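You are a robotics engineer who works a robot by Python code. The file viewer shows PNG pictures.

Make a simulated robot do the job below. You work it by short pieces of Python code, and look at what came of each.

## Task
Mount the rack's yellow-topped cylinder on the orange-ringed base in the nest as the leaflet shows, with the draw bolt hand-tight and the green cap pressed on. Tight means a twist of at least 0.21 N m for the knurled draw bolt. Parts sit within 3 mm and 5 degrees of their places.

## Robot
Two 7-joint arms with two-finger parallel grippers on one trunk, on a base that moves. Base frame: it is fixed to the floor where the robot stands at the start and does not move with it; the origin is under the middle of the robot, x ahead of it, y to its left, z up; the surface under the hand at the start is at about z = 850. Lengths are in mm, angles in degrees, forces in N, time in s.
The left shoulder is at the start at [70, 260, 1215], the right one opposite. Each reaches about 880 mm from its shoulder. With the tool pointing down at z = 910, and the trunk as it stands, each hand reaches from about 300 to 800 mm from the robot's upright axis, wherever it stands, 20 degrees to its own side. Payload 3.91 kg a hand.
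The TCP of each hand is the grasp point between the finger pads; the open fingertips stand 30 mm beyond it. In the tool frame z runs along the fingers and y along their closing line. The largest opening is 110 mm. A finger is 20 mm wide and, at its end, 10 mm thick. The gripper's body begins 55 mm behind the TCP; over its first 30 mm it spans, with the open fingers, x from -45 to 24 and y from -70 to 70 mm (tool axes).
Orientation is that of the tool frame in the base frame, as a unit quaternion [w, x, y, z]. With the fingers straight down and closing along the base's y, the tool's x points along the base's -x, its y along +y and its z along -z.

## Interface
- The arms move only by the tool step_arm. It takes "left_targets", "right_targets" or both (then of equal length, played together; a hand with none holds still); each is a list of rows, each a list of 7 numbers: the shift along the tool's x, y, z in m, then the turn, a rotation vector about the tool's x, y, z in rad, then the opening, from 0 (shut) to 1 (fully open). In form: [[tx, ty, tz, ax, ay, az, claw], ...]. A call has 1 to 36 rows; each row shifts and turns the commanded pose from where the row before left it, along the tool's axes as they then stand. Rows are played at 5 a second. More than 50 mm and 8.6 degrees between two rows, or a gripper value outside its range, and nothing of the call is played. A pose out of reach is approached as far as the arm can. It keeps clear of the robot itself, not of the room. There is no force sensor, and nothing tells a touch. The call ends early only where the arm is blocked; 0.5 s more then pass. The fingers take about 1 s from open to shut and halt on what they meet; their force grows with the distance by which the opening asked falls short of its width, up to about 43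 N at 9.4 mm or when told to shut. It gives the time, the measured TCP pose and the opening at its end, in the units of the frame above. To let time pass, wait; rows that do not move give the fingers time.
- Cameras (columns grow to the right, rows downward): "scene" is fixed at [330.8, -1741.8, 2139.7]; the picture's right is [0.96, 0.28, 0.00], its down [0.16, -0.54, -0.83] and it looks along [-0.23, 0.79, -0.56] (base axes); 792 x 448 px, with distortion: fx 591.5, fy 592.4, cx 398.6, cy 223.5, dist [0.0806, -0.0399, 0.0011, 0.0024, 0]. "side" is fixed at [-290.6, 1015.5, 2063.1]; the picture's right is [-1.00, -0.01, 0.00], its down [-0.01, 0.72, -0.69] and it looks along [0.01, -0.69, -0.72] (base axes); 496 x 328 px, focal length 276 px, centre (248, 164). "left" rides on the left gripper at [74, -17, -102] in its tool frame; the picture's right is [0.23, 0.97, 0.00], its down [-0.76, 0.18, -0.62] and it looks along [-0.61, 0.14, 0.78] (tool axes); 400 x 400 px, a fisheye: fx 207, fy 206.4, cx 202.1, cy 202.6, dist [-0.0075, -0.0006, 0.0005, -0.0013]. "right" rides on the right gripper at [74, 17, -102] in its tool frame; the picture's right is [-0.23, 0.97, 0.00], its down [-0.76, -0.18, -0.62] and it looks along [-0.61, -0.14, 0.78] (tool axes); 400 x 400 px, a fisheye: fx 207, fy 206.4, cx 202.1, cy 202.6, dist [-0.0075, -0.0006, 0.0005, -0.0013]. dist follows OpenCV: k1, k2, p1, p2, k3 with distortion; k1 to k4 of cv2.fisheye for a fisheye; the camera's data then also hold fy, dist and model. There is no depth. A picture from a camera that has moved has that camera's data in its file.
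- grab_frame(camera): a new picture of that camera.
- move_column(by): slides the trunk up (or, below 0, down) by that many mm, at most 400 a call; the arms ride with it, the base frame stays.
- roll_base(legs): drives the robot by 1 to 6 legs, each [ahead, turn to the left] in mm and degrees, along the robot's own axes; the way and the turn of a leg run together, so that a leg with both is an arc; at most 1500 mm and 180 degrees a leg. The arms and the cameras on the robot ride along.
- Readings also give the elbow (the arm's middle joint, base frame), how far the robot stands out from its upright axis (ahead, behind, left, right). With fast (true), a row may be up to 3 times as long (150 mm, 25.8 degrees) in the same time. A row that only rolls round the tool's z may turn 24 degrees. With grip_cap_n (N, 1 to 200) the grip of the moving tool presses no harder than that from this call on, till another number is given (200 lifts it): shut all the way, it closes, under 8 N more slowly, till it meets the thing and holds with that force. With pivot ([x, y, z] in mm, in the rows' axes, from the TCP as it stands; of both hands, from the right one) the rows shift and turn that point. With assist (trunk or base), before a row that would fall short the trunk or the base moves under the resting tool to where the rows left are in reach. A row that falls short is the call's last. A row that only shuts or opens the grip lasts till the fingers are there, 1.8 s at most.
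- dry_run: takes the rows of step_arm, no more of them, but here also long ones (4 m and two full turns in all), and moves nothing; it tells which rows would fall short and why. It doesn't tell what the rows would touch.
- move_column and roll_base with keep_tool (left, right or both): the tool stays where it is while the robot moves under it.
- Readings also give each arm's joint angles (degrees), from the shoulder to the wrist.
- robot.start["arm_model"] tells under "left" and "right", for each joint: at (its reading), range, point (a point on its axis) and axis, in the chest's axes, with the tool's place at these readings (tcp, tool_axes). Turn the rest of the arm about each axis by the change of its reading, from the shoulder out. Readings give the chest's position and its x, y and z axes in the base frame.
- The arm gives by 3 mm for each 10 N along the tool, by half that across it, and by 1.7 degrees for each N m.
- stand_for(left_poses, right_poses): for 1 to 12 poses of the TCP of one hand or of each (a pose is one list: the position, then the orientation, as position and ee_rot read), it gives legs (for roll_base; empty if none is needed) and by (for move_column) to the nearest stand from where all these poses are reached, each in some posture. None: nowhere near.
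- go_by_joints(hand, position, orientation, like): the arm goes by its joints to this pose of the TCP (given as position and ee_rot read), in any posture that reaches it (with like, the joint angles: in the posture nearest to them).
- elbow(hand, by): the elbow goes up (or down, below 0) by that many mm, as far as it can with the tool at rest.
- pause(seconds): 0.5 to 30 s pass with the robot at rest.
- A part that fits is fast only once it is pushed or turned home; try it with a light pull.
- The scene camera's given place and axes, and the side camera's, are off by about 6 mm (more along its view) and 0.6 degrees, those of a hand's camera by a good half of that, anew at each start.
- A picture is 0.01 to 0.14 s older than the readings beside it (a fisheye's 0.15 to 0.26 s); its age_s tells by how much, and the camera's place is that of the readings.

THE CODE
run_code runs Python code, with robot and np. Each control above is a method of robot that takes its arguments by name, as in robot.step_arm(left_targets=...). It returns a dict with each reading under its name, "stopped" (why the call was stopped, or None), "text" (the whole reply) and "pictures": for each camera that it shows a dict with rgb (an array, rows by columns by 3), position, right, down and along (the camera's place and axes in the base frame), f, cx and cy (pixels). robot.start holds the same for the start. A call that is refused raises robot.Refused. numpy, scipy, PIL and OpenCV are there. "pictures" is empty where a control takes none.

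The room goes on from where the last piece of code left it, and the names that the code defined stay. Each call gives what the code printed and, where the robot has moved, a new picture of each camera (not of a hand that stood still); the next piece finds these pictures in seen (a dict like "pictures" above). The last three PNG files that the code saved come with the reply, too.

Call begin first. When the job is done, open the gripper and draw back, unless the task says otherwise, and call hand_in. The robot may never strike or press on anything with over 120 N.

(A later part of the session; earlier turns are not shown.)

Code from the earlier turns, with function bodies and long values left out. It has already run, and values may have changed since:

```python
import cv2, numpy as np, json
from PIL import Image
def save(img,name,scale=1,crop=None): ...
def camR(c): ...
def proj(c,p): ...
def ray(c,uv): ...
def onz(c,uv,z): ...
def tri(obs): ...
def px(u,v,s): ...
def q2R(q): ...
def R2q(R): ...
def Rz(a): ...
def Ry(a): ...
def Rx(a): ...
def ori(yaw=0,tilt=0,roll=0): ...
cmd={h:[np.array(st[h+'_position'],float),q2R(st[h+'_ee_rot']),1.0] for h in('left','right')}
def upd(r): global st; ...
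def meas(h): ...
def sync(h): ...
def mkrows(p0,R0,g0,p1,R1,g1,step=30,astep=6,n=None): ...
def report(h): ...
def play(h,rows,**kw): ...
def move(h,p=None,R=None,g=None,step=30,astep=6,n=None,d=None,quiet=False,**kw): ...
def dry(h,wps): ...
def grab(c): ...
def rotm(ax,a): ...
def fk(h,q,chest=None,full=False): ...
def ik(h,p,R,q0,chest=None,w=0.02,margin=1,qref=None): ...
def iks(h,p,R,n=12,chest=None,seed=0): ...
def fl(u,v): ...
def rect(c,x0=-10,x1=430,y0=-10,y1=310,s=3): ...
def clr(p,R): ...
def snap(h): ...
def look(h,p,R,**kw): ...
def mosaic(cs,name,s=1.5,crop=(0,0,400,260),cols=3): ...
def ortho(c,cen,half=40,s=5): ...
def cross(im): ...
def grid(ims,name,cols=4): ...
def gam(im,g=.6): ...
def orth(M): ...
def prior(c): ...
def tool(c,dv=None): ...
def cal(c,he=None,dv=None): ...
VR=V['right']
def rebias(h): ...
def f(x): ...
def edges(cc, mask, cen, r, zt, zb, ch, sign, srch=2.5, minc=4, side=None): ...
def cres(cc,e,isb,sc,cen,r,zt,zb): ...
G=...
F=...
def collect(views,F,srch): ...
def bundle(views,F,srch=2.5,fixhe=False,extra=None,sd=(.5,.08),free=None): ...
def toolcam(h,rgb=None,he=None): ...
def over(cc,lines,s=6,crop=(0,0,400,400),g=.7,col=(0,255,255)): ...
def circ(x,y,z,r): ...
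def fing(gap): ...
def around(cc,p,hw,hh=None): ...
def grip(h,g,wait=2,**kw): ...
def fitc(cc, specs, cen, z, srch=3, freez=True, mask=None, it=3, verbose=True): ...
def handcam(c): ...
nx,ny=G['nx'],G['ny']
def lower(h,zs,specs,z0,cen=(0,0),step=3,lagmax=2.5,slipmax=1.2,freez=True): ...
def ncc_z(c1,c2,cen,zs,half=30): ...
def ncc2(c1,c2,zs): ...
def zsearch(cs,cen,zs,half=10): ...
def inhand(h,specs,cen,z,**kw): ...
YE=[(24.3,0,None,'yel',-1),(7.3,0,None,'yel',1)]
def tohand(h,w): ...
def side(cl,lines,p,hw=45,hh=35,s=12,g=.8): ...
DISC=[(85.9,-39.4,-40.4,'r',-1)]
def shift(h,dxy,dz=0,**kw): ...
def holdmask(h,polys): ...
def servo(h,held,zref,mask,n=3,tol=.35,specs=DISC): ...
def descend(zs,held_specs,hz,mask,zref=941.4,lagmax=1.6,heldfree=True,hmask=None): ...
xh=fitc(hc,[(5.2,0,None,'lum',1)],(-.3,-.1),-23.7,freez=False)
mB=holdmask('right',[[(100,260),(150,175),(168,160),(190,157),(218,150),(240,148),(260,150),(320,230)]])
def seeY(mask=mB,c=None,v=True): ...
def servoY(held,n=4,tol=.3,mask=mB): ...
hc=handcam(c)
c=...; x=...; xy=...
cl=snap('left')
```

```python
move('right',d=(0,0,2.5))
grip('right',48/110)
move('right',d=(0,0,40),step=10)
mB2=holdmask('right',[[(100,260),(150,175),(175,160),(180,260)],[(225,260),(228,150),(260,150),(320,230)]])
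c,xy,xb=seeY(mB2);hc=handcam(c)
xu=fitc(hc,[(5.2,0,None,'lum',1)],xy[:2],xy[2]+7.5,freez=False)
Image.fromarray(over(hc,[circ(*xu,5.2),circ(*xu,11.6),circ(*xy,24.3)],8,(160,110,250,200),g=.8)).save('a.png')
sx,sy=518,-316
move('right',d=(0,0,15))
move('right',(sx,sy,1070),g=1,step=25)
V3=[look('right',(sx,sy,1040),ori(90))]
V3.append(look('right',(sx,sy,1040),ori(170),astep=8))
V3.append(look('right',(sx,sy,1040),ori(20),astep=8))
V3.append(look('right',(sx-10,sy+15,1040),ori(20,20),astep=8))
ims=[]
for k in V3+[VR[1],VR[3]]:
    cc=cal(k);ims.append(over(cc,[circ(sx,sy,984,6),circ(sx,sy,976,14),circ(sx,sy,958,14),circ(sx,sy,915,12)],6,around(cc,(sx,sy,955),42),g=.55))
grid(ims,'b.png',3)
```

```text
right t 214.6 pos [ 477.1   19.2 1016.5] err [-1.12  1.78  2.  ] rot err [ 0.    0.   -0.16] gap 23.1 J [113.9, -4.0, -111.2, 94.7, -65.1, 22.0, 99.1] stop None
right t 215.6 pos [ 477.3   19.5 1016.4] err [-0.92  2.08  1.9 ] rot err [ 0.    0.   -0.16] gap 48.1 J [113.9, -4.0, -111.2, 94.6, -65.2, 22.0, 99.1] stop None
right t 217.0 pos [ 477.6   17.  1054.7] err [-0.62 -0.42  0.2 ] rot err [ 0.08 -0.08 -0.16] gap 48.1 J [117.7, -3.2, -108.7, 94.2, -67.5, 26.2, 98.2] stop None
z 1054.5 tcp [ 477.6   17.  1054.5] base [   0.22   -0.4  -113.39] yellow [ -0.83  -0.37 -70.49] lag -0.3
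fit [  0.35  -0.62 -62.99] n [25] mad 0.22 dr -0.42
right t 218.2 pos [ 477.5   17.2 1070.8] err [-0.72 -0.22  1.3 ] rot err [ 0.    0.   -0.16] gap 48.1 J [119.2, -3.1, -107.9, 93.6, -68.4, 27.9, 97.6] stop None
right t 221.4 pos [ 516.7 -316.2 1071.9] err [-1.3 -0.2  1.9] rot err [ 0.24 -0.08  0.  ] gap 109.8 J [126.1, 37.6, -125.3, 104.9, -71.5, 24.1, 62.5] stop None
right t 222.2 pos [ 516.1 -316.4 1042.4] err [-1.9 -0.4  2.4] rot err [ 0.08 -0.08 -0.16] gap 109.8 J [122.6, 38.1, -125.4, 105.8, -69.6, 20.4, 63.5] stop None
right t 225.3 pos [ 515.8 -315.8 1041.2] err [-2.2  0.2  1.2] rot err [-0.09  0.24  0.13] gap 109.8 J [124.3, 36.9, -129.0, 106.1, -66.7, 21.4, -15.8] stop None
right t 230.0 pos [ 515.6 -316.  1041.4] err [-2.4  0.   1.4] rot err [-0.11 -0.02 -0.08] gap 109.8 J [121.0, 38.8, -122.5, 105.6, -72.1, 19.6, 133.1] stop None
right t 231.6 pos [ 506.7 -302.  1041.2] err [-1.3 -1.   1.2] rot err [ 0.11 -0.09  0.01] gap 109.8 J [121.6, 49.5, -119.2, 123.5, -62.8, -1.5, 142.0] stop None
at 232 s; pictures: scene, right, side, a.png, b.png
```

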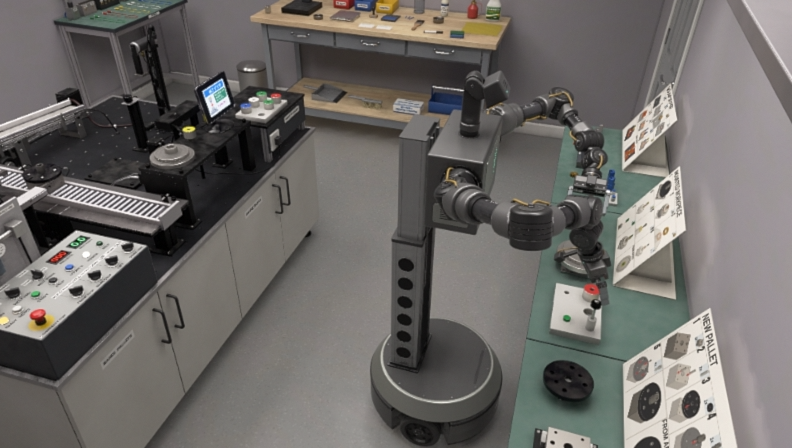

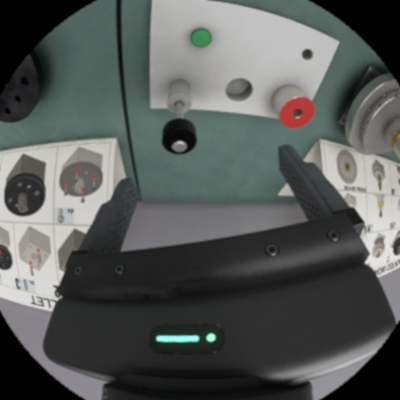

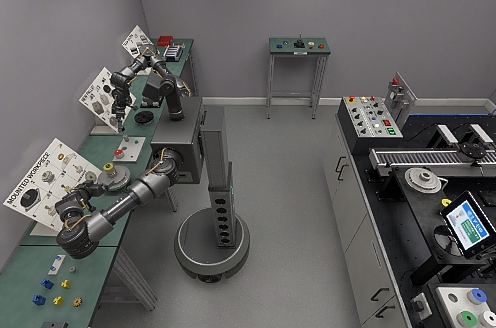

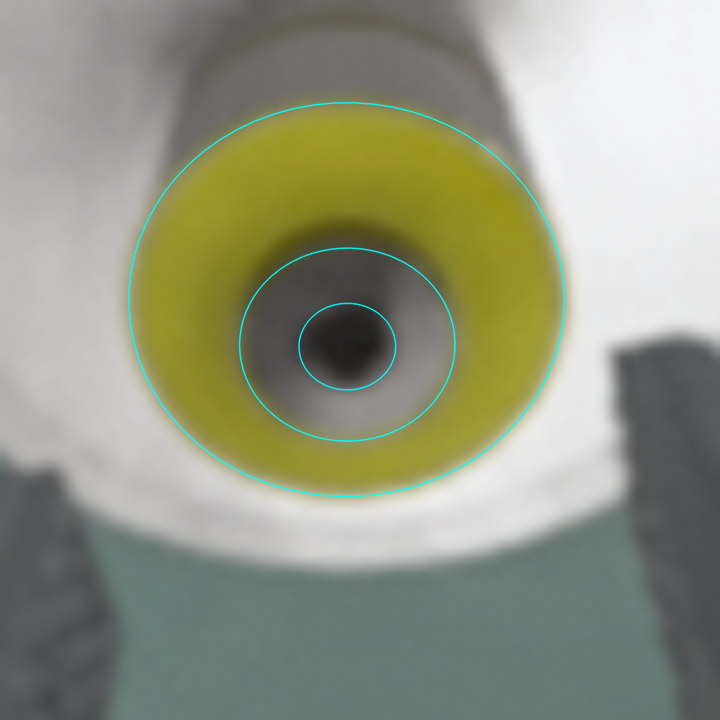

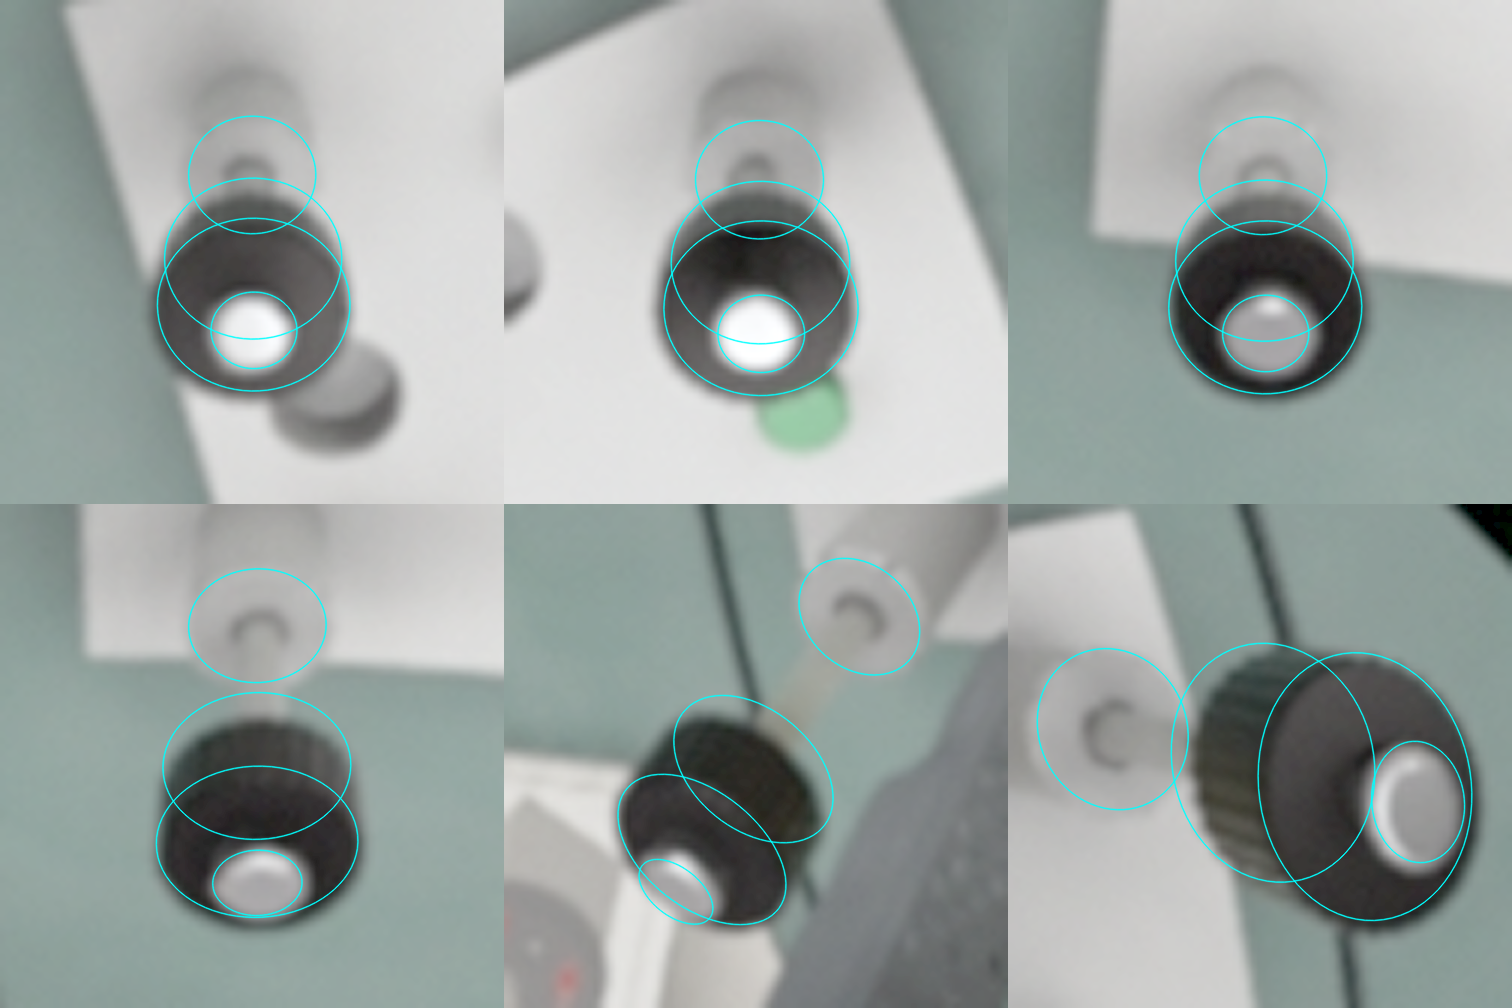

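```python
G.update(kx=518,ky=-316,kr=14,kz=978,kb=964,sx=518,sy=-316,sr=6,sz=984.5)
FK=[('kx','ky','kr','kz','kb','g',1),('sx','sy','sr','sz',None,'lum',-1)]
vs=V3+[VR[0],VR[2],VR[3],VR[4],VR[9]]
FR=[f for f in F if f[0] in('rx','gx')]
for i in range(2): ob=bundle(vs,FK+FR,2.5,fixhe=True,free=['kx','ky','kr','kz','kb','sx','sy','sr','sz'],sd=(.7,.12))
ims=[]
for k in V3+[VR[1],VR[3]]:
    cc=cal(k);ims.append(over(cc,[circ(G['sx'],G['sy'],G['sz'],G['sr']),circ(G['kx'],G['ky'],G['kz'],G['kr']),circ(G['kx'],G['ky'],G['kb'],G['kr']),circ(G['kx'],G['ky'],914,4.6),circ(G['kx'],G['ky'],874,12)],6,around(cc,(sx,sy,945),42),g=.8))
grid(ims,'b.png',3)
```

```text
cost 162.5 HE [ 2.29  0.08 -1.85  0.1   0.12  0.08 -0.72 -0.93  1.85 -0.1  -0.11  0.34] sd [0. 0. 0. 0. 0. 0. 0. 0. 0. 0. 0. 0.]
kx=517.3(0.1) ky=-315.3(0.1) kr=14.3(0.1) kz=977.4(0.2) kb=963.7(0.3) sx=517.5(0.1) sy=-315.4(0.1) sr=6.0(0.0) sz=983.6(0.2)
cost 164.3 HE [ 2.29  0.08 -1.85  0.1   0.12  0.08 -0.72 -0.93  1.85 -0.1  -0.11  0.34] sd [0. 0. 0. 0. 0. 0. 0. 0. 0. 0. 0. 0.]
kx=517.3(0.1) ky=-315.3(0.1) kr=14.2(0.1) kz=977.4(0.2) kb=963.6(0.3) sx=517.4(0.1) sy=-315.4(0.1) sr=6.0(0.0) sz=983.6(0.2)
at 232 s; pictures: b.png
```

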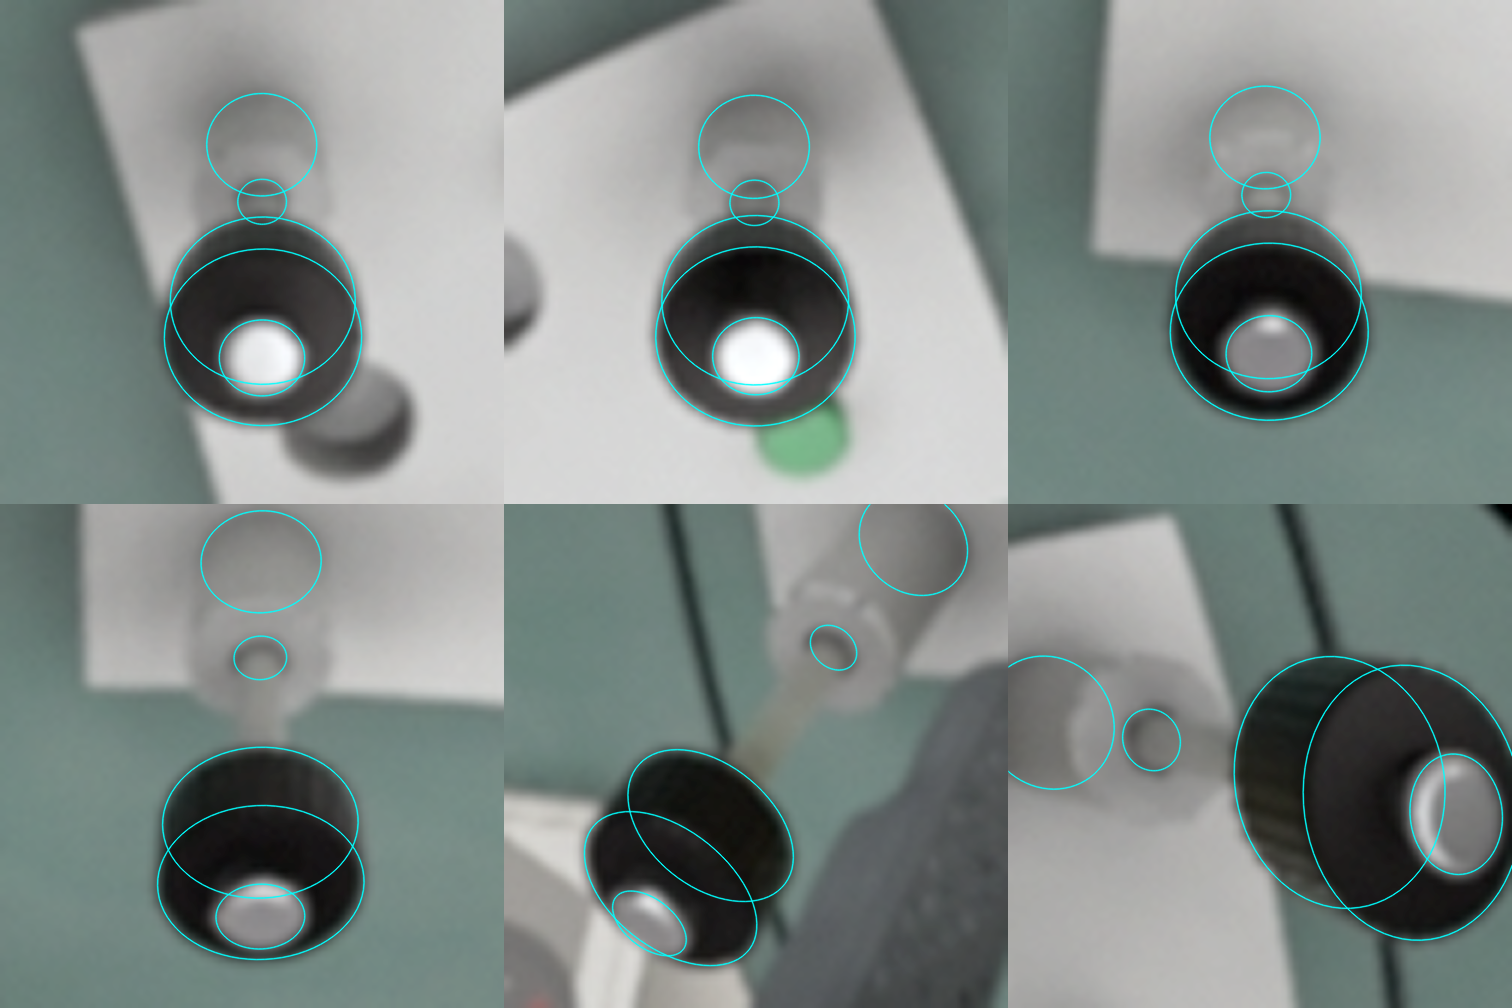

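```python
kx,ky=G['kx'],G['ky']
move('right',(kx,ky,1040),ori(20),g=50/110);move('right',R=ori(90),astep=8)
move('right',(kx+1,ky,1000),step=15)
KN=[(14.2,0,-13.8,'g',1),(6,6.2,None,'lum',-1)]
c,x=inhand('right',KN,(0,0),977.4-1001,srch=4)
shift('right',x[:2],-8,step=4)
for i in range(4):
    c,x=inhand('right',KN,(0,0),977.4-993)
    if np.linalg.norm(x[:2]-(0,-.2))<.25: break
    shift('right',(x[:2]-(0,-.2))*.8,0,quiet=True)
a=over(handcam(c),[circ(*x,14.2),circ(*x[:2],x[2]-13.8,14.2),circ(*x[:2],x[2]+6.2,6)],8,(160,130,250,220),g=.7)
grip('right',0,grip_cap_n=30)
c,x=inhand('right',KN,(0,0),x[2])
b=over(handcam(c),[circ(*x,14.2),circ(*x[:2],x[2]-13.8,14.2),circ(*x[:2],x[2]+6.2,6)],8,(160,130,250,220),g=.7)
Image.fromarray(np.hstack([a,b])).save('a.png')
```

```text
right t 233.4 pos [ 515.1 -315.  1040.5] err [-2.17  0.27  0.5 ] rot err [-0.02  0.11  0.04] gap 75.7 J [120.7, 39.0, -121.7, 105.7, -72.6, 19.4, 133.2] stop None
right t 235.7 pos [ 514.6 -315.4 1040.8] err [-2.67 -0.13  0.8 ] rot err [-0.08  0.24  0.32] gap 49.9 J [124.4, 36.9, -128.8, 106.3, -66.8, 21.4, 64.1] stop None
right t 236.7 pos [ 517.3 -313.6 1001.5] err [-0.97  1.67  1.5 ] rot err [-0.08  0.24  0.  ] gap 49.9 J [117.6, 37.9, -126.2, 105.7, -66.8, 16.0, 64.1] stop None
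fit [ -0.67  -1.11 -22.25] n [85, 37] mad 0.13 
   tool [ 517.62 -314.79 1000.42] world [ 518.67 -315.47  978.17]
right t 238.2 pos [ 516.9 -315.5  991.1] err [-2.48  0.44 -0.9 ] rot err [0.   0.32 0.  ] gap 49.9 J [116.5, 38.0, -126.4, 105.4, -66.2, 15.1, 63.9] stop None
fit [ -0.3   -0.25 -13.61] n [89, 39] mad 0.13 
   tool [ 518.09 -316.07  991.62] world [ 518.3  -316.38  978.  ]
fit [  0.65   0.33 -14.63] n [87, 39] mad 0.13 
   tool [ 518.57 -316.6   992.23] world [ 518.2  -315.96  977.6 ]
fit [ -0.43  -0.75 -14.17] n [88, 39] mad 0.13 
   tool [ 517.62 -315.87  992.61] world [ 518.34 -316.3   978.44]
fit [  0.4   -0.13 -14.05] n [88, 39] mad 0.12 
   tool [ 518.74 -316.3   991.98] world [ 518.83 -315.9   977.93]
right t 244.3 pos [ 517.6 -315.6  991.7] err [-1.78  0.09 -0.3 ] rot err [0.08 0.08 0.16] gap 29.1 J [116.6, 38.2, -126.1, 105.7, -66.3, 14.8, 64.0] stop None
fit [ -0.72  -0.14 -14.49] n [89, 39] mad 0.19 
   tool [ 518.64 -315.72  992.01] world [ 518.79 -316.44  977.52]
at 245 s; pictures: scene, right, side, a.png
```

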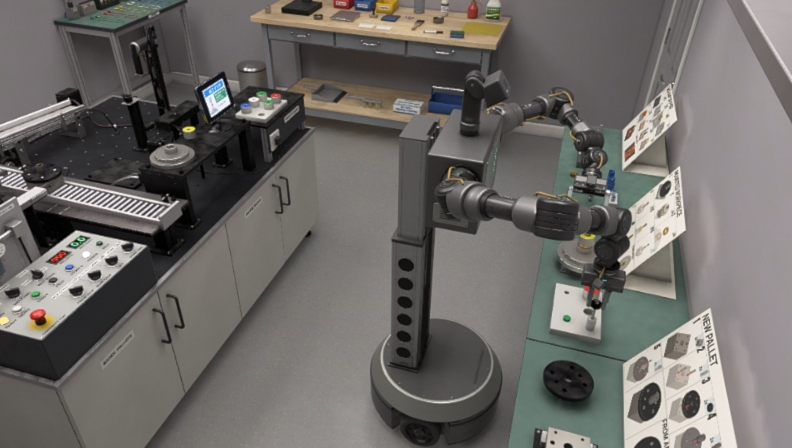

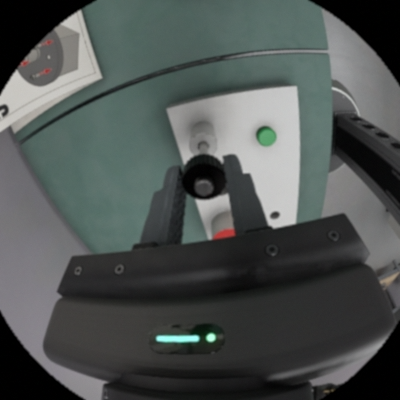

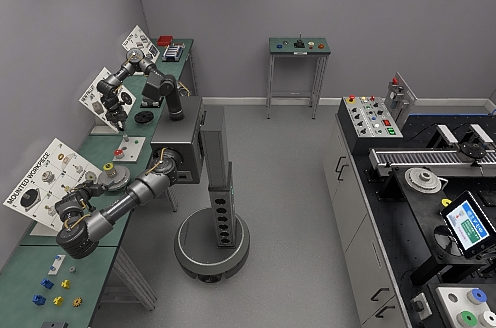

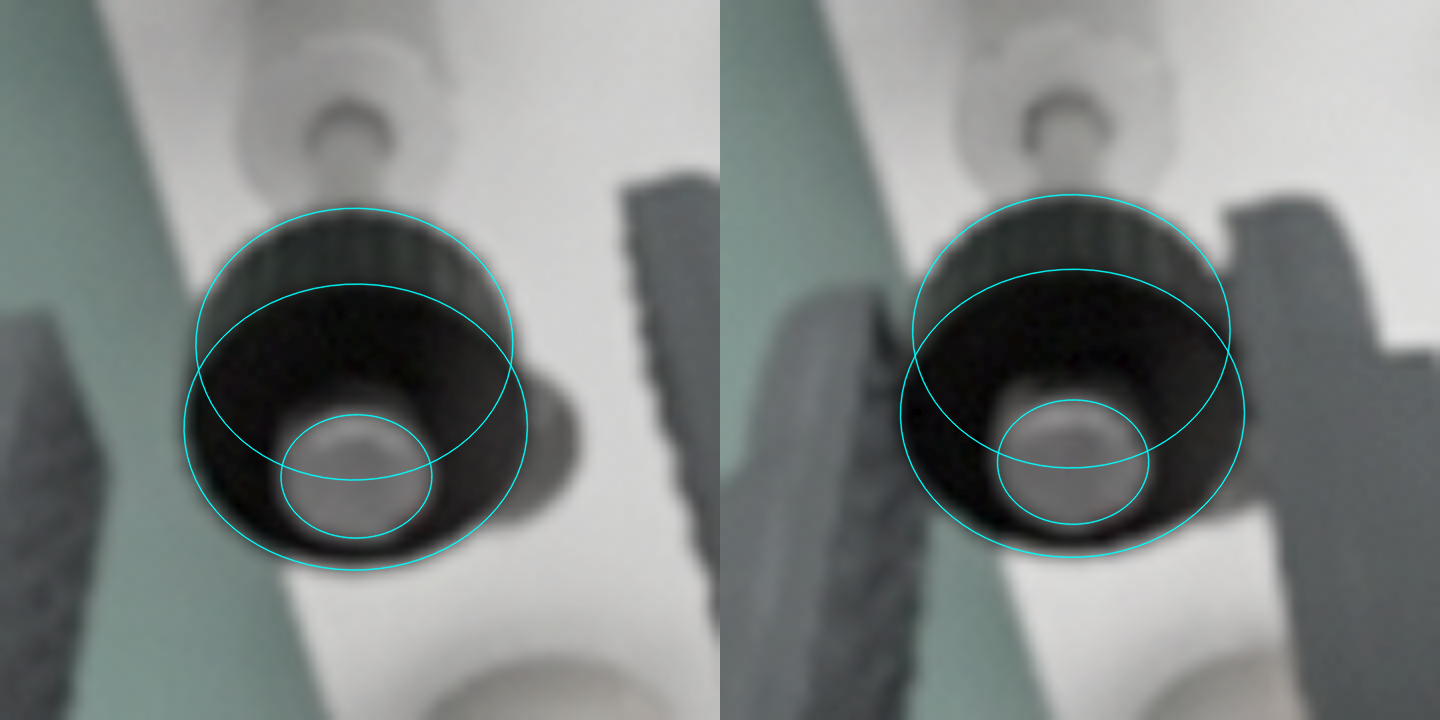

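```python
move('right',d=(0,0,30),step=5)
c,x=inhand('right',KN,(0,0),x[2])
move('right',d=(0,0,50),step=7)
c,x=inhand('right',KN,(0,0),x[2])
move('right',d=(0,0,1150-1072),step=20)
dry('right',[((478.2,17.5,1150),ori(90))])
move('right',(478.2,17.5,1150),step=25)
c,xk=inhand('right',KN,(0,0),x[2]);hc=handcam(c)
mK=holdmask('right',[[(100,260),(150,175),(168,160),(195,125),(212,125),(218,150),(240,148),(260,150),(320,230)]])
c,xy,xb=seeY(mK,c)
Image.fromarray(np.hstack([over(hc,[circ(*xk,14.2),circ(*xk[:2],xk[2]-13.8,14.2),circ(*xk[:2],xk[2]-110,4)],8,(160,100,250,210),g=.8),over(hc,[],8,(160,100,250,210),g=.8)])).save('a.png')
cl=snap('left')
Image.fromarray(side(cl,[circ(nx,ny,z,4) for z in(991,1010,1020,1030,1040,1080,1122)],(nx,ny,1045),45,60,9)).save('b.png')
```

```text
right t 246.4 pos [ 518.1 -315.  1022.7] err [-1.28  0.69  0.7 ] rot err [0.   0.16 0.16] gap 29.1 J [119.7, 38.2, -124.9, 105.6, -69.0, 18.1, 63.6] stop None
fit [ -0.82  -0.18 -14.33] n [90, 39] mad 0.14 
   tool [ 518.46 -315.44 1022.24] world [ 518.61 -316.25 1007.91]
right t 248.9 pos [ 518.1 -314.4 1072.1] err [-1.28  1.29  0.1 ] rot err [0.   0.16 0.16] gap 29.1 J [125.8, 37.3, -124.5, 104.5, -72.3, 24.2, 62.3] stop None
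fit [ -0.85  -0.19 -14.28] n [90, 38] mad 0.19 
   tool [ 518.55 -315.23 1072.22] world [ 518.7  -316.07 1057.95]
right t 250.7 pos [ 516.7 -316.6 1150.7] err [-2.68 -0.91  0.7 ] rot err [0.   0.16 0.08] gap 29.1 J [135.5, 34.2, -127.2, 100.3, -75.5, 34.2, 58.2] stop None
every row is in reach
right t 254.2 pos [ 476.5   18.1 1148.5] err [-1.7  0.6 -1.5] rot err [0.   0.16 0.08] gap 29.1 J [128.6, -3.5, -107.4, 89.4, -70.3, 38.8, 93.7] stop None
fit [ -1.25   0.03 -13.56] n [86, 32] mad 0.26 
   tool [ 477.06   17.64 1149.35] world [ 477.01   16.39 1135.79]
z 1150.0 tcp [ 476.4   18.5 1148.7] base [  -0.89   -1.69 -206.05] yellow [  -2.23   -1.47 -163.15] lag -3.2
at 255 s; pictures: scene, right, side, a.png, b.png
```

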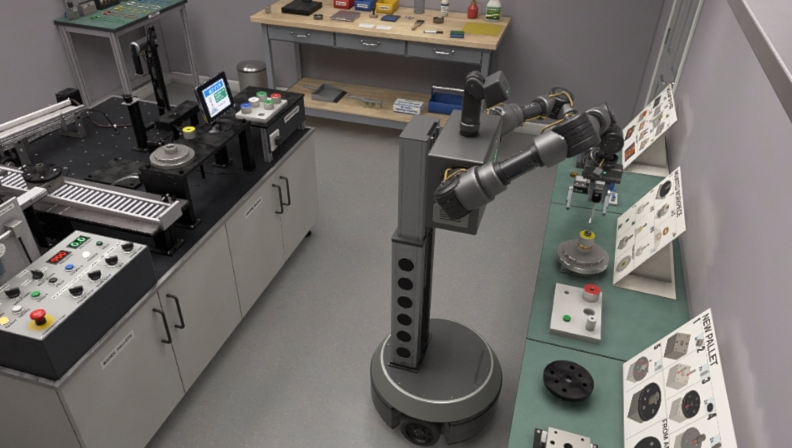

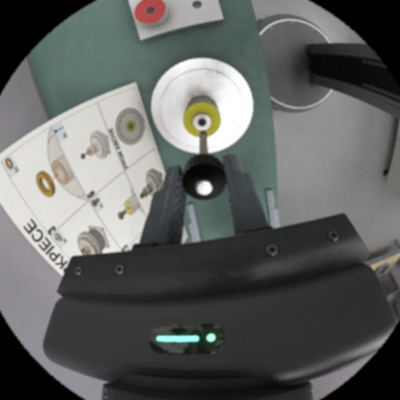

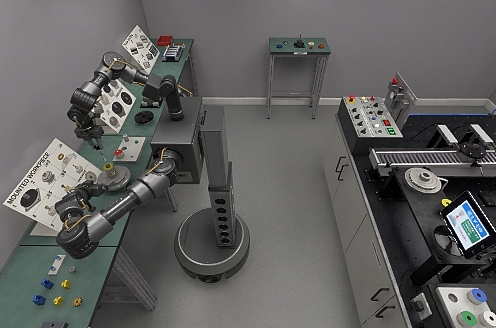

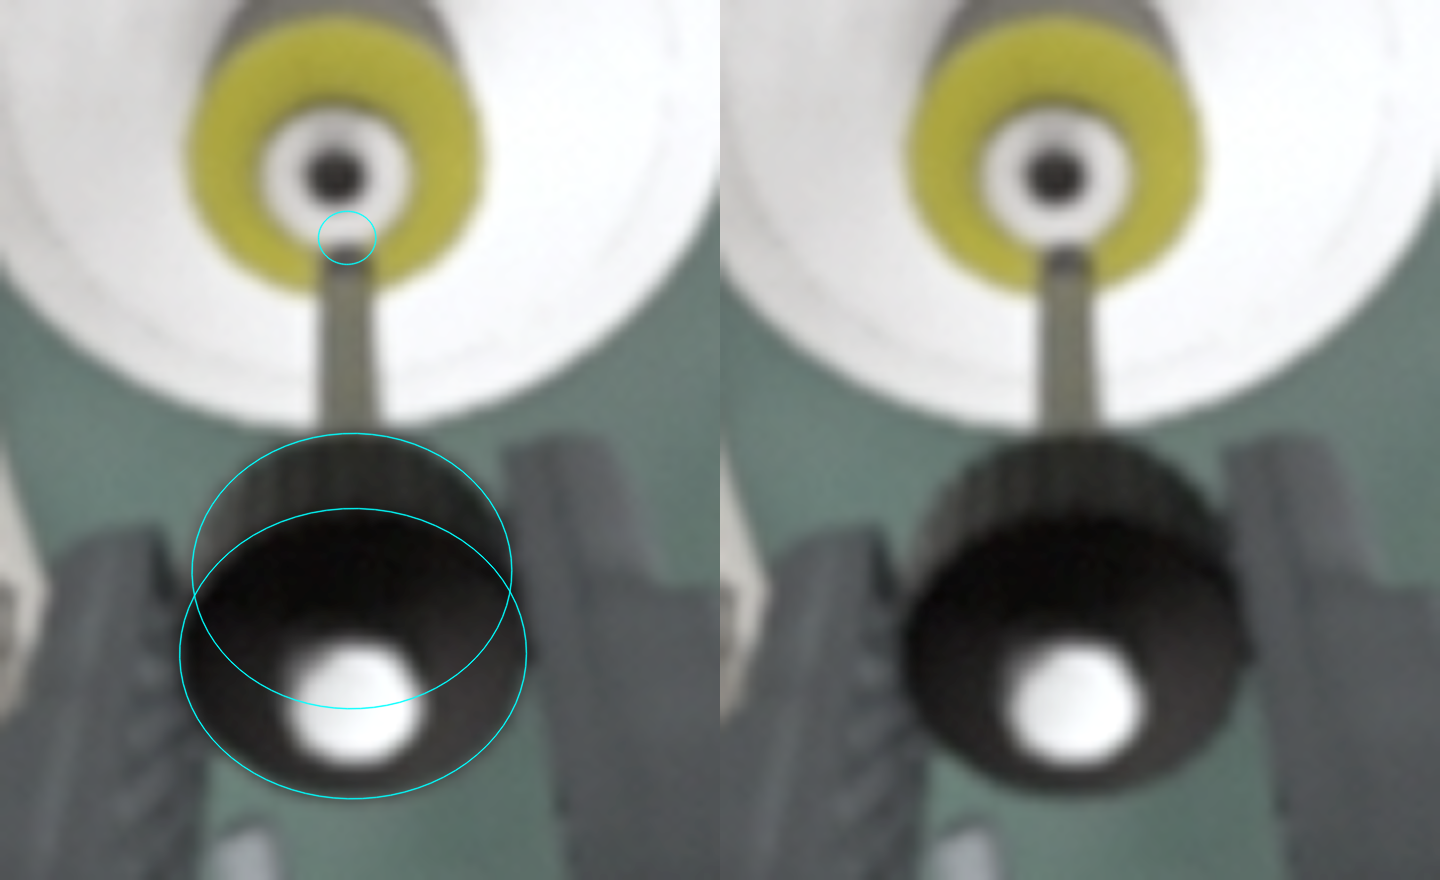

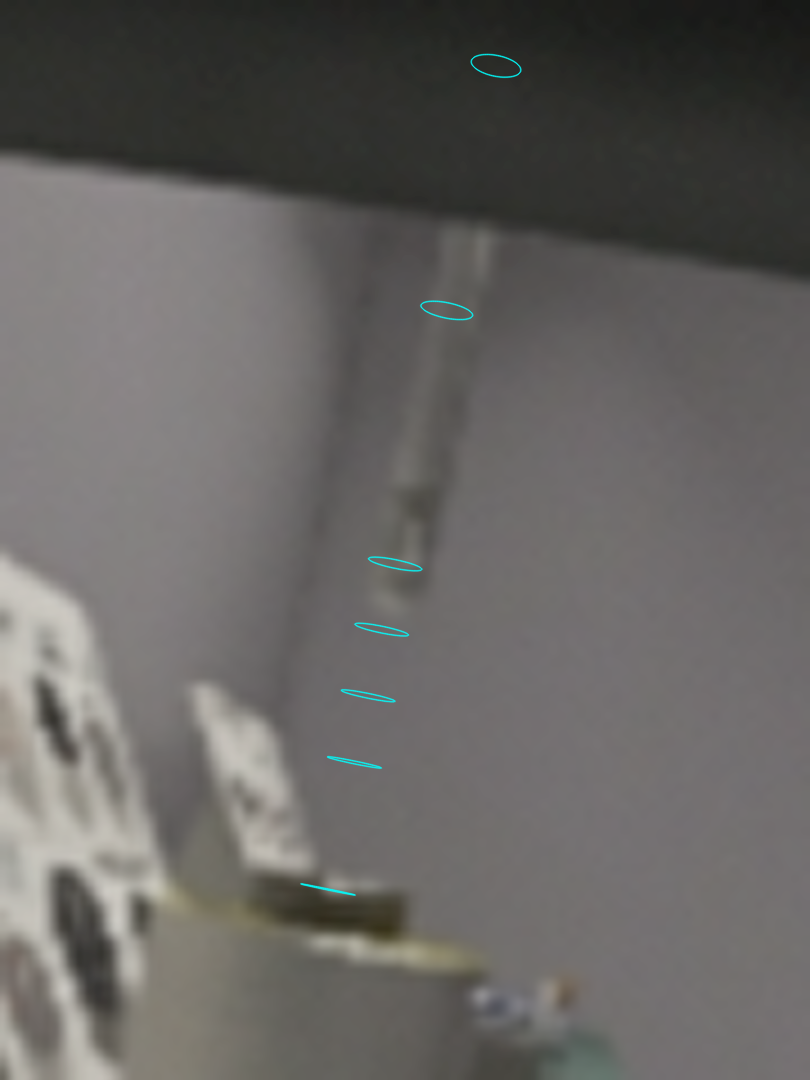

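```python
shift('right',(0,-.8),-37,step=8)
c,xy,xb=seeY(mK);hc=handcam(c)
xu=np.array([*xb[:2],xb[2]+50.4])
tip=np.array([-.9,-.15,-117.5])
def showtip(c,xu,tip):
    hc=handcam(c);cr=around(hc,tip,26,26)
    return np.hstack([over(hc,[circ(*xu,5.2),circ(*xu,11.6),circ(*tip,3.8)],13,cr,g=1),over(hc,[],13,cr,g=1)])
Image.fromarray(showtip(c,xu,tip)).save('a.png')
cl=snap('left')
Image.fromarray(side(cl,[],(nx,ny,995),28,25,16)).save('b.png')
```

```text
right t 256.6 pos [ 478.4   19.1 1112.6] err [-0.6  1.6 -0.4] rot err [0.   0.16 0.16] gap 29.1 J [125.1, -3.4, -108.7, 91.9, -67.7, 34.4, 96.2] stop None
z 1113.0 tcp [ 478.2   19.  1112.8] base [  -0.73   -0.5  -170.42] yellow [  -2.01   -0.3  -127.52] lag -1.8
at 258 s; pictures: scene, right, side, a.png, b.png
```

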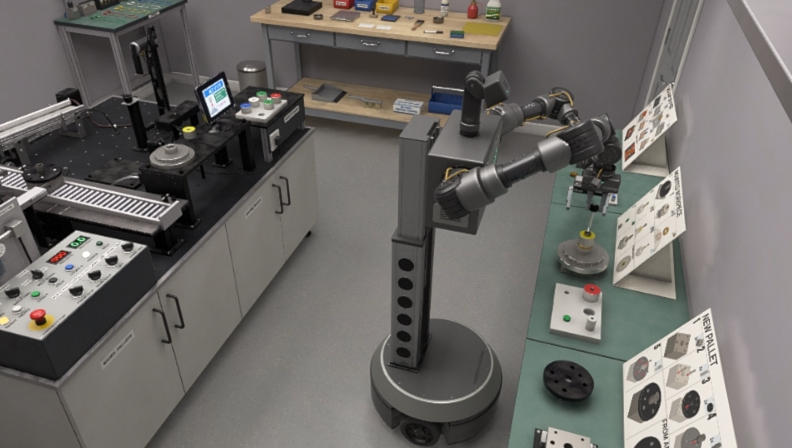

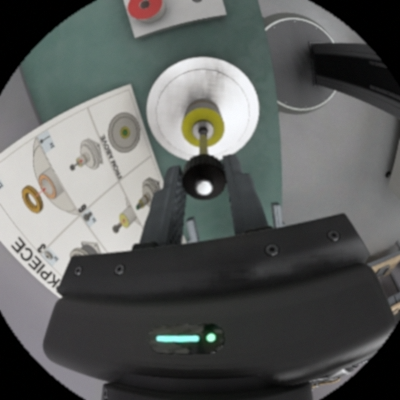

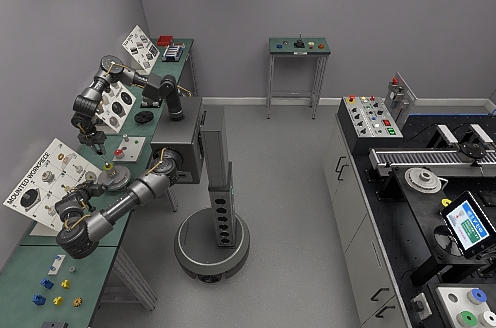

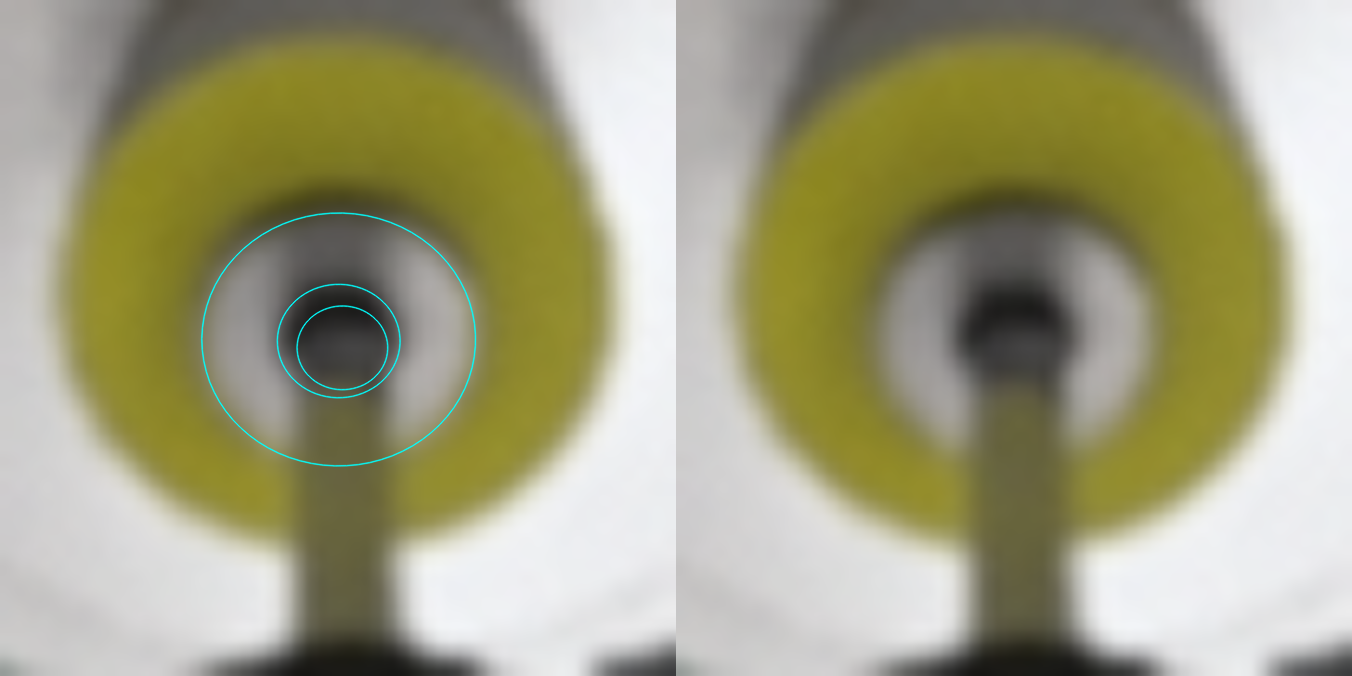

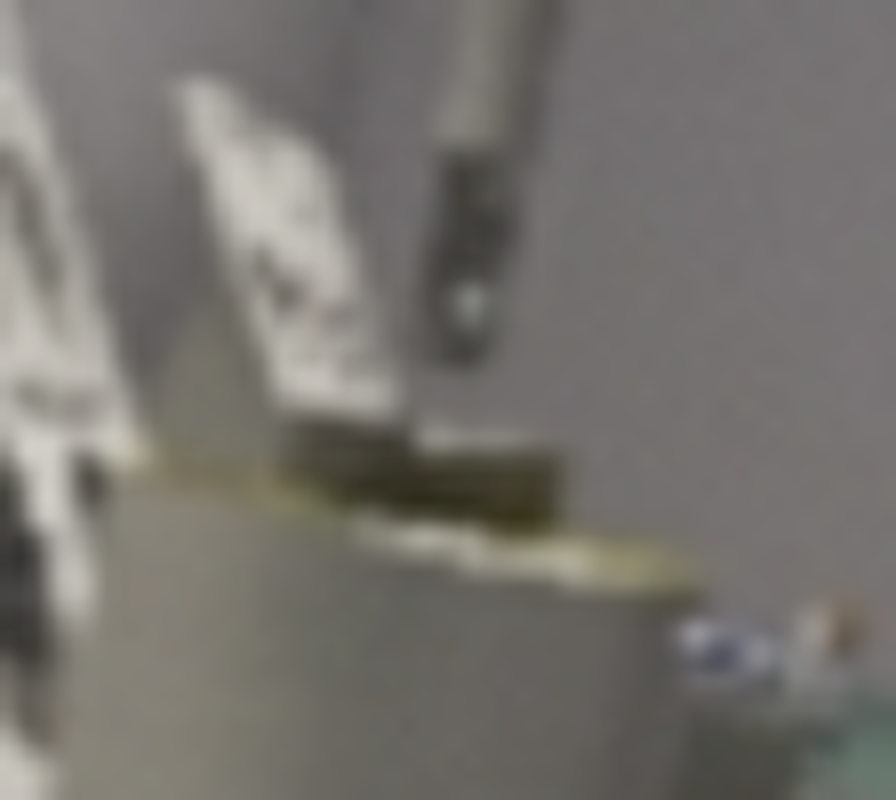

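```python
shift('right',(-.3,-.35),-1.5,quiet=True)
KO=[(14.2,0,-13.8,'g',1)]
def seeK(v=True):
    c=snap('right');hc=handcam(c);z=cmd['right'][0][2]
    xb=fitc(hc,DISC,(0,0),941.5-z,mask=mK,srch=4,verbose=False)
    xk=fitc(hc,KO,(-.8,-.15),-14.3,verbose=False,freez=False)
    if v: print('z %.1f'%z,'tcp',c['tcp'],'base',xb,'lag %.1f'%(941.5-z-xb[2]),'knob',xk)
    return c,xb,xk
c,xb,xk=seeK();lag0=941.5-cmd['right'][0][2]-xb[2]
for z in(1110,1108.5,1107,1105.5,1104,1102,1099,1096):
    p=cmd['right'][0].copy();p[2]=z;move('right',p,step=1.5,quiet=True)
    c,xb,xk=seeK()
    if 941.5-z-xb[2]>lag0+2: print('contact');break
Image.fromarray(showtip(c,np.array([*xb[:2],xb[2]+49.5]),tip)).save('a.png')
cl=snap('left')
Image.fromarray(side(cl,[],(nx,ny,995),28,25,16)).save('b.png')
```

```text
z 1111.5 tcp [ 479.    18.1 1112. ] base [   0.04    0.18 -169.04] lag -1.0 knob [ -0.72  -0.08 -14.3 ]
z 1110.0 tcp [ 477.9   18.1 1110.5] base [  -1.08    0.25 -167.52] lag -1.0 knob [ -0.71  -0.11 -14.3 ]
z 1108.5 tcp [ 477.2   19.  1109.5] base [  -0.21   -0.14 -165.98] lag -1.0 knob [ -0.71  -0.12 -14.3 ]
z 1107.0 tcp [ 477.7   17.9 1106.6] base [  -0.29   -0.56 -164.86] lag -0.6 knob [ -0.74  -0.14 -14.3 ]
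z 1105.5 tcp [ 478.7   18.9 1106.2] base [  -0.52   -0.31 -163.24] lag -0.8 knob [ -0.72  -0.1  -14.3 ]
z 1104.0 tcp [ 477.3   19.1 1104.6] base [  -0.8    -0.6  -161.83] lag -0.7 knob [ -0.72  -0.14 -14.3 ]
z 1102.0 tcp [ 477.5   19.1 1103.1] base [   0.1    -0.87 -159.46] lag -1.0 knob [ -0.71  -0.15 -14.3 ]
z 1099.0 tcp [ 478.5   18.6 1099. ] base [  -0.24   -0.03 -156.34] lag -1.2 knob [ -0.7   -0.13 -14.3 ]
z 1096.0 tcp [ 479.8   17.7 1097.3] base [   0.17    0.8  -154.06] lag -0.4 knob [ -0.69  -0.11 -14.3 ]
at 268 s; pictures: scene, right, side, a.png, b.png
```

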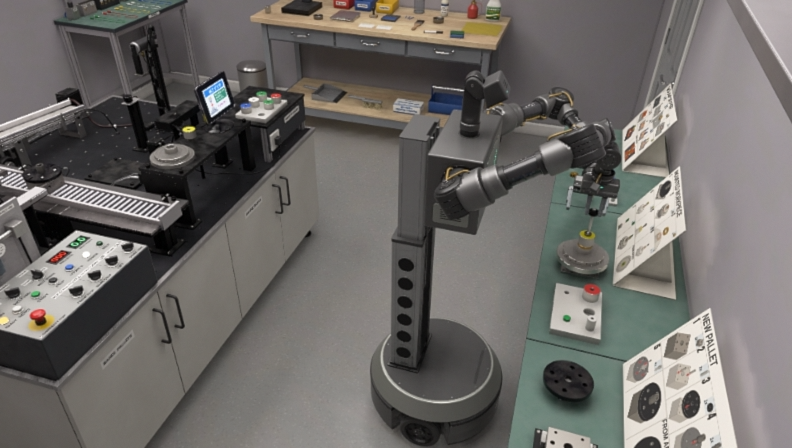

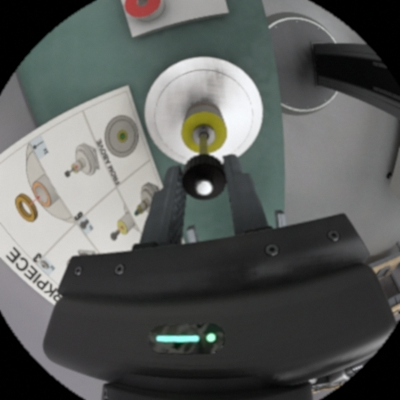

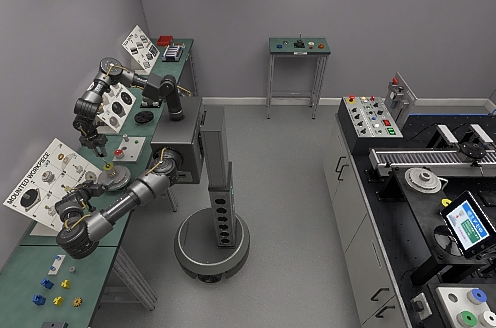

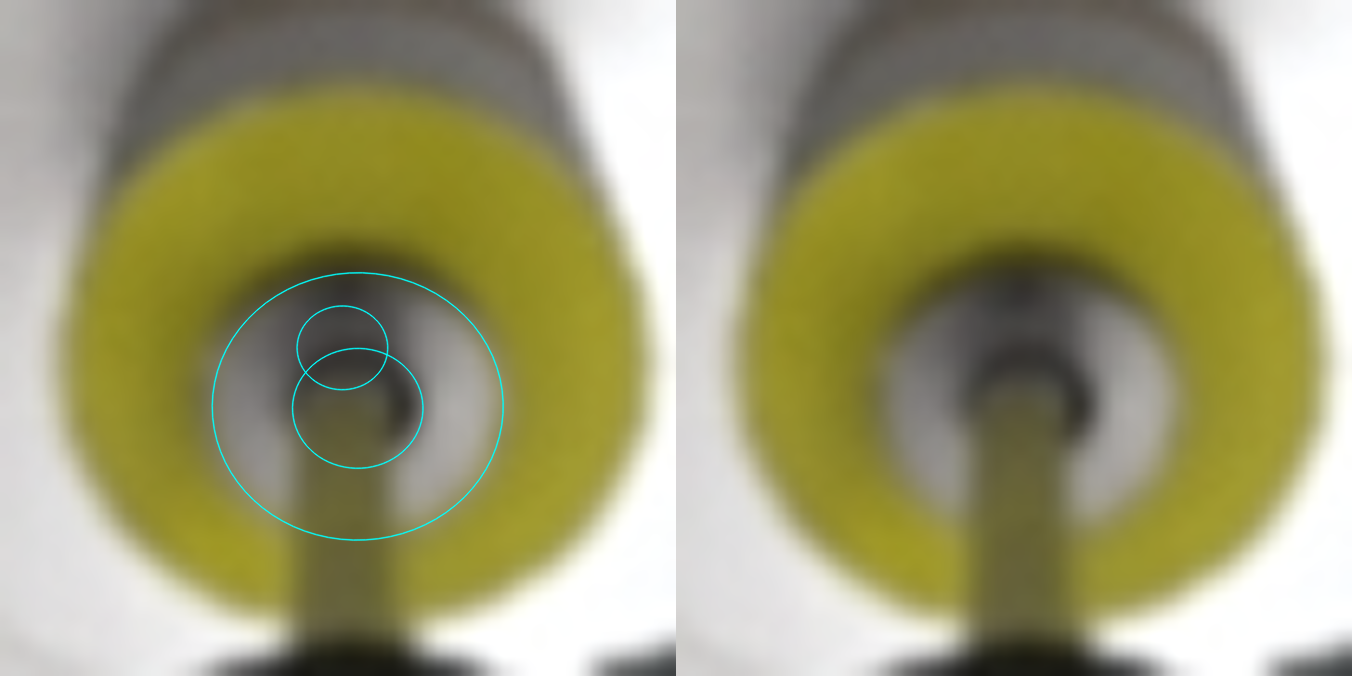

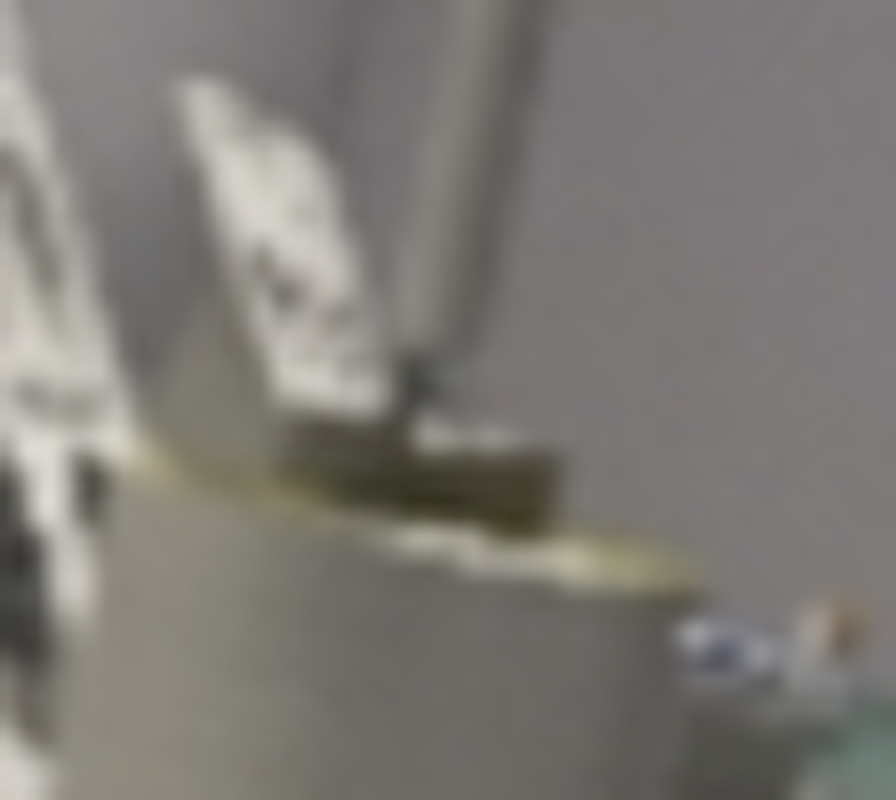

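```python
for z in(1090,1082,1074,1066,1058,1050,1043,1037,1034,1032,1030.5,1029,1027.5,1026,1024.5,1023,1021.5,1020):
    p=cmd['right'][0].copy();p[2]=z;move('right',p,step=3,quiet=True)
    c,xb,xk=seeK()
    if 941.2-z-xb[2]>1.5: print('contact');break
    e=xb[:2]-(-.4,-.15)
    if np.linalg.norm(e)>.5: shift('right',e*.5,0,quiet=True)
cl=snap('left')
Image.fromarray(side(cl,[],(nx,ny,995),32,28,16)).save('b.png')
```

```text
z 1090.0 tcp [ 478.6   17.9 1090.1] base [  -0.11    0.82 -147.41] lag -1.1 knob [ -0.71  -0.13 -14.3 ]
z 1082.0 tcp [ 477.5   18.7 1081. ] base [  -0.24   -0.07 -139.76] lag -0.7 knob [ -0.72  -0.14 -14.3 ]
z 1074.0 tcp [ 478.2   18.2 1074.2] base [  -0.68   -0.01 -132.01] lag -0.5 knob [ -0.75  -0.16 -14.3 ]
z 1066.0 tcp [ 478.3   18.2 1066.8] base [  -0.16   -0.23 -123.94] lag -0.6 knob [ -0.75  -0.11 -14.3 ]
z 1058.0 tcp [ 476.8   17.8 1057.3] base [   0.42   -1.07 -115.07] lag -1.4 knob [ -0.81  -0.16 -14.3 ]
z 1050.0 tcp [ 479.3   18.3 1048.2] base [  -0.31    0.13 -107.24] lag -1.3 knob [ -0.76  -0.12 -14.3 ]
z 1043.0 tcp [ 478.2   18.9 1043.4] base [  -0.63   -0.15 -100.53] lag -1.0 knob [ -0.84  -0.04 -14.3 ]
z 1037.0 tcp [ 477.7   18.8 1036.6] base [ -0.88  -0.22 -94.48] lag -1.0 knob [ -0.83  -0.07 -14.3 ]
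z 1034.0 tcp [ 478.    18.9 1033.9] base [ -0.75   0.05 -91.44] lag -1.1 knob [ -1.14   0.11 -14.3 ]
z 1032.0 tcp [ 478.5   18.1 1031.4] base [ -0.12   0.02 -89.08] lag -1.4 knob [ -1.12   0.12 -14.3 ]
z 1030.5 tcp [ 479.8   18.1 1029.6] base [ -0.27   0.37 -87.44] lag -1.6 knob [ -0.83  -0.08 -14.3 ]
z 1029.0 tcp [ 477.5   18.7 1027.7] base [ -0.62  -0.11 -86.37] lag -1.1 knob [ -1.03   0.01 -14.3 ]
z 1027.5 tcp [ 476.3   19.3 1028.6] base [ -1.09  -0.14 -85.56] lag -0.4 knob [ -0.98  -0.12 -14.3 ]
z 1026.0 tcp [ 476.3   19.3 1028.6] base [ -1.09  -0.11 -85.53] lag 1.0 knob [ -0.98  -0.11 -14.3 ]
z 1024.5 tcp [ 476.3   19.3 1028.6] base [ -1.09  -0.11 -85.52] lag 2.5 knob [ -0.98  -0.14 -14.3 ]
contact
at 289 s; pictures: scene, right, side, b.png
```

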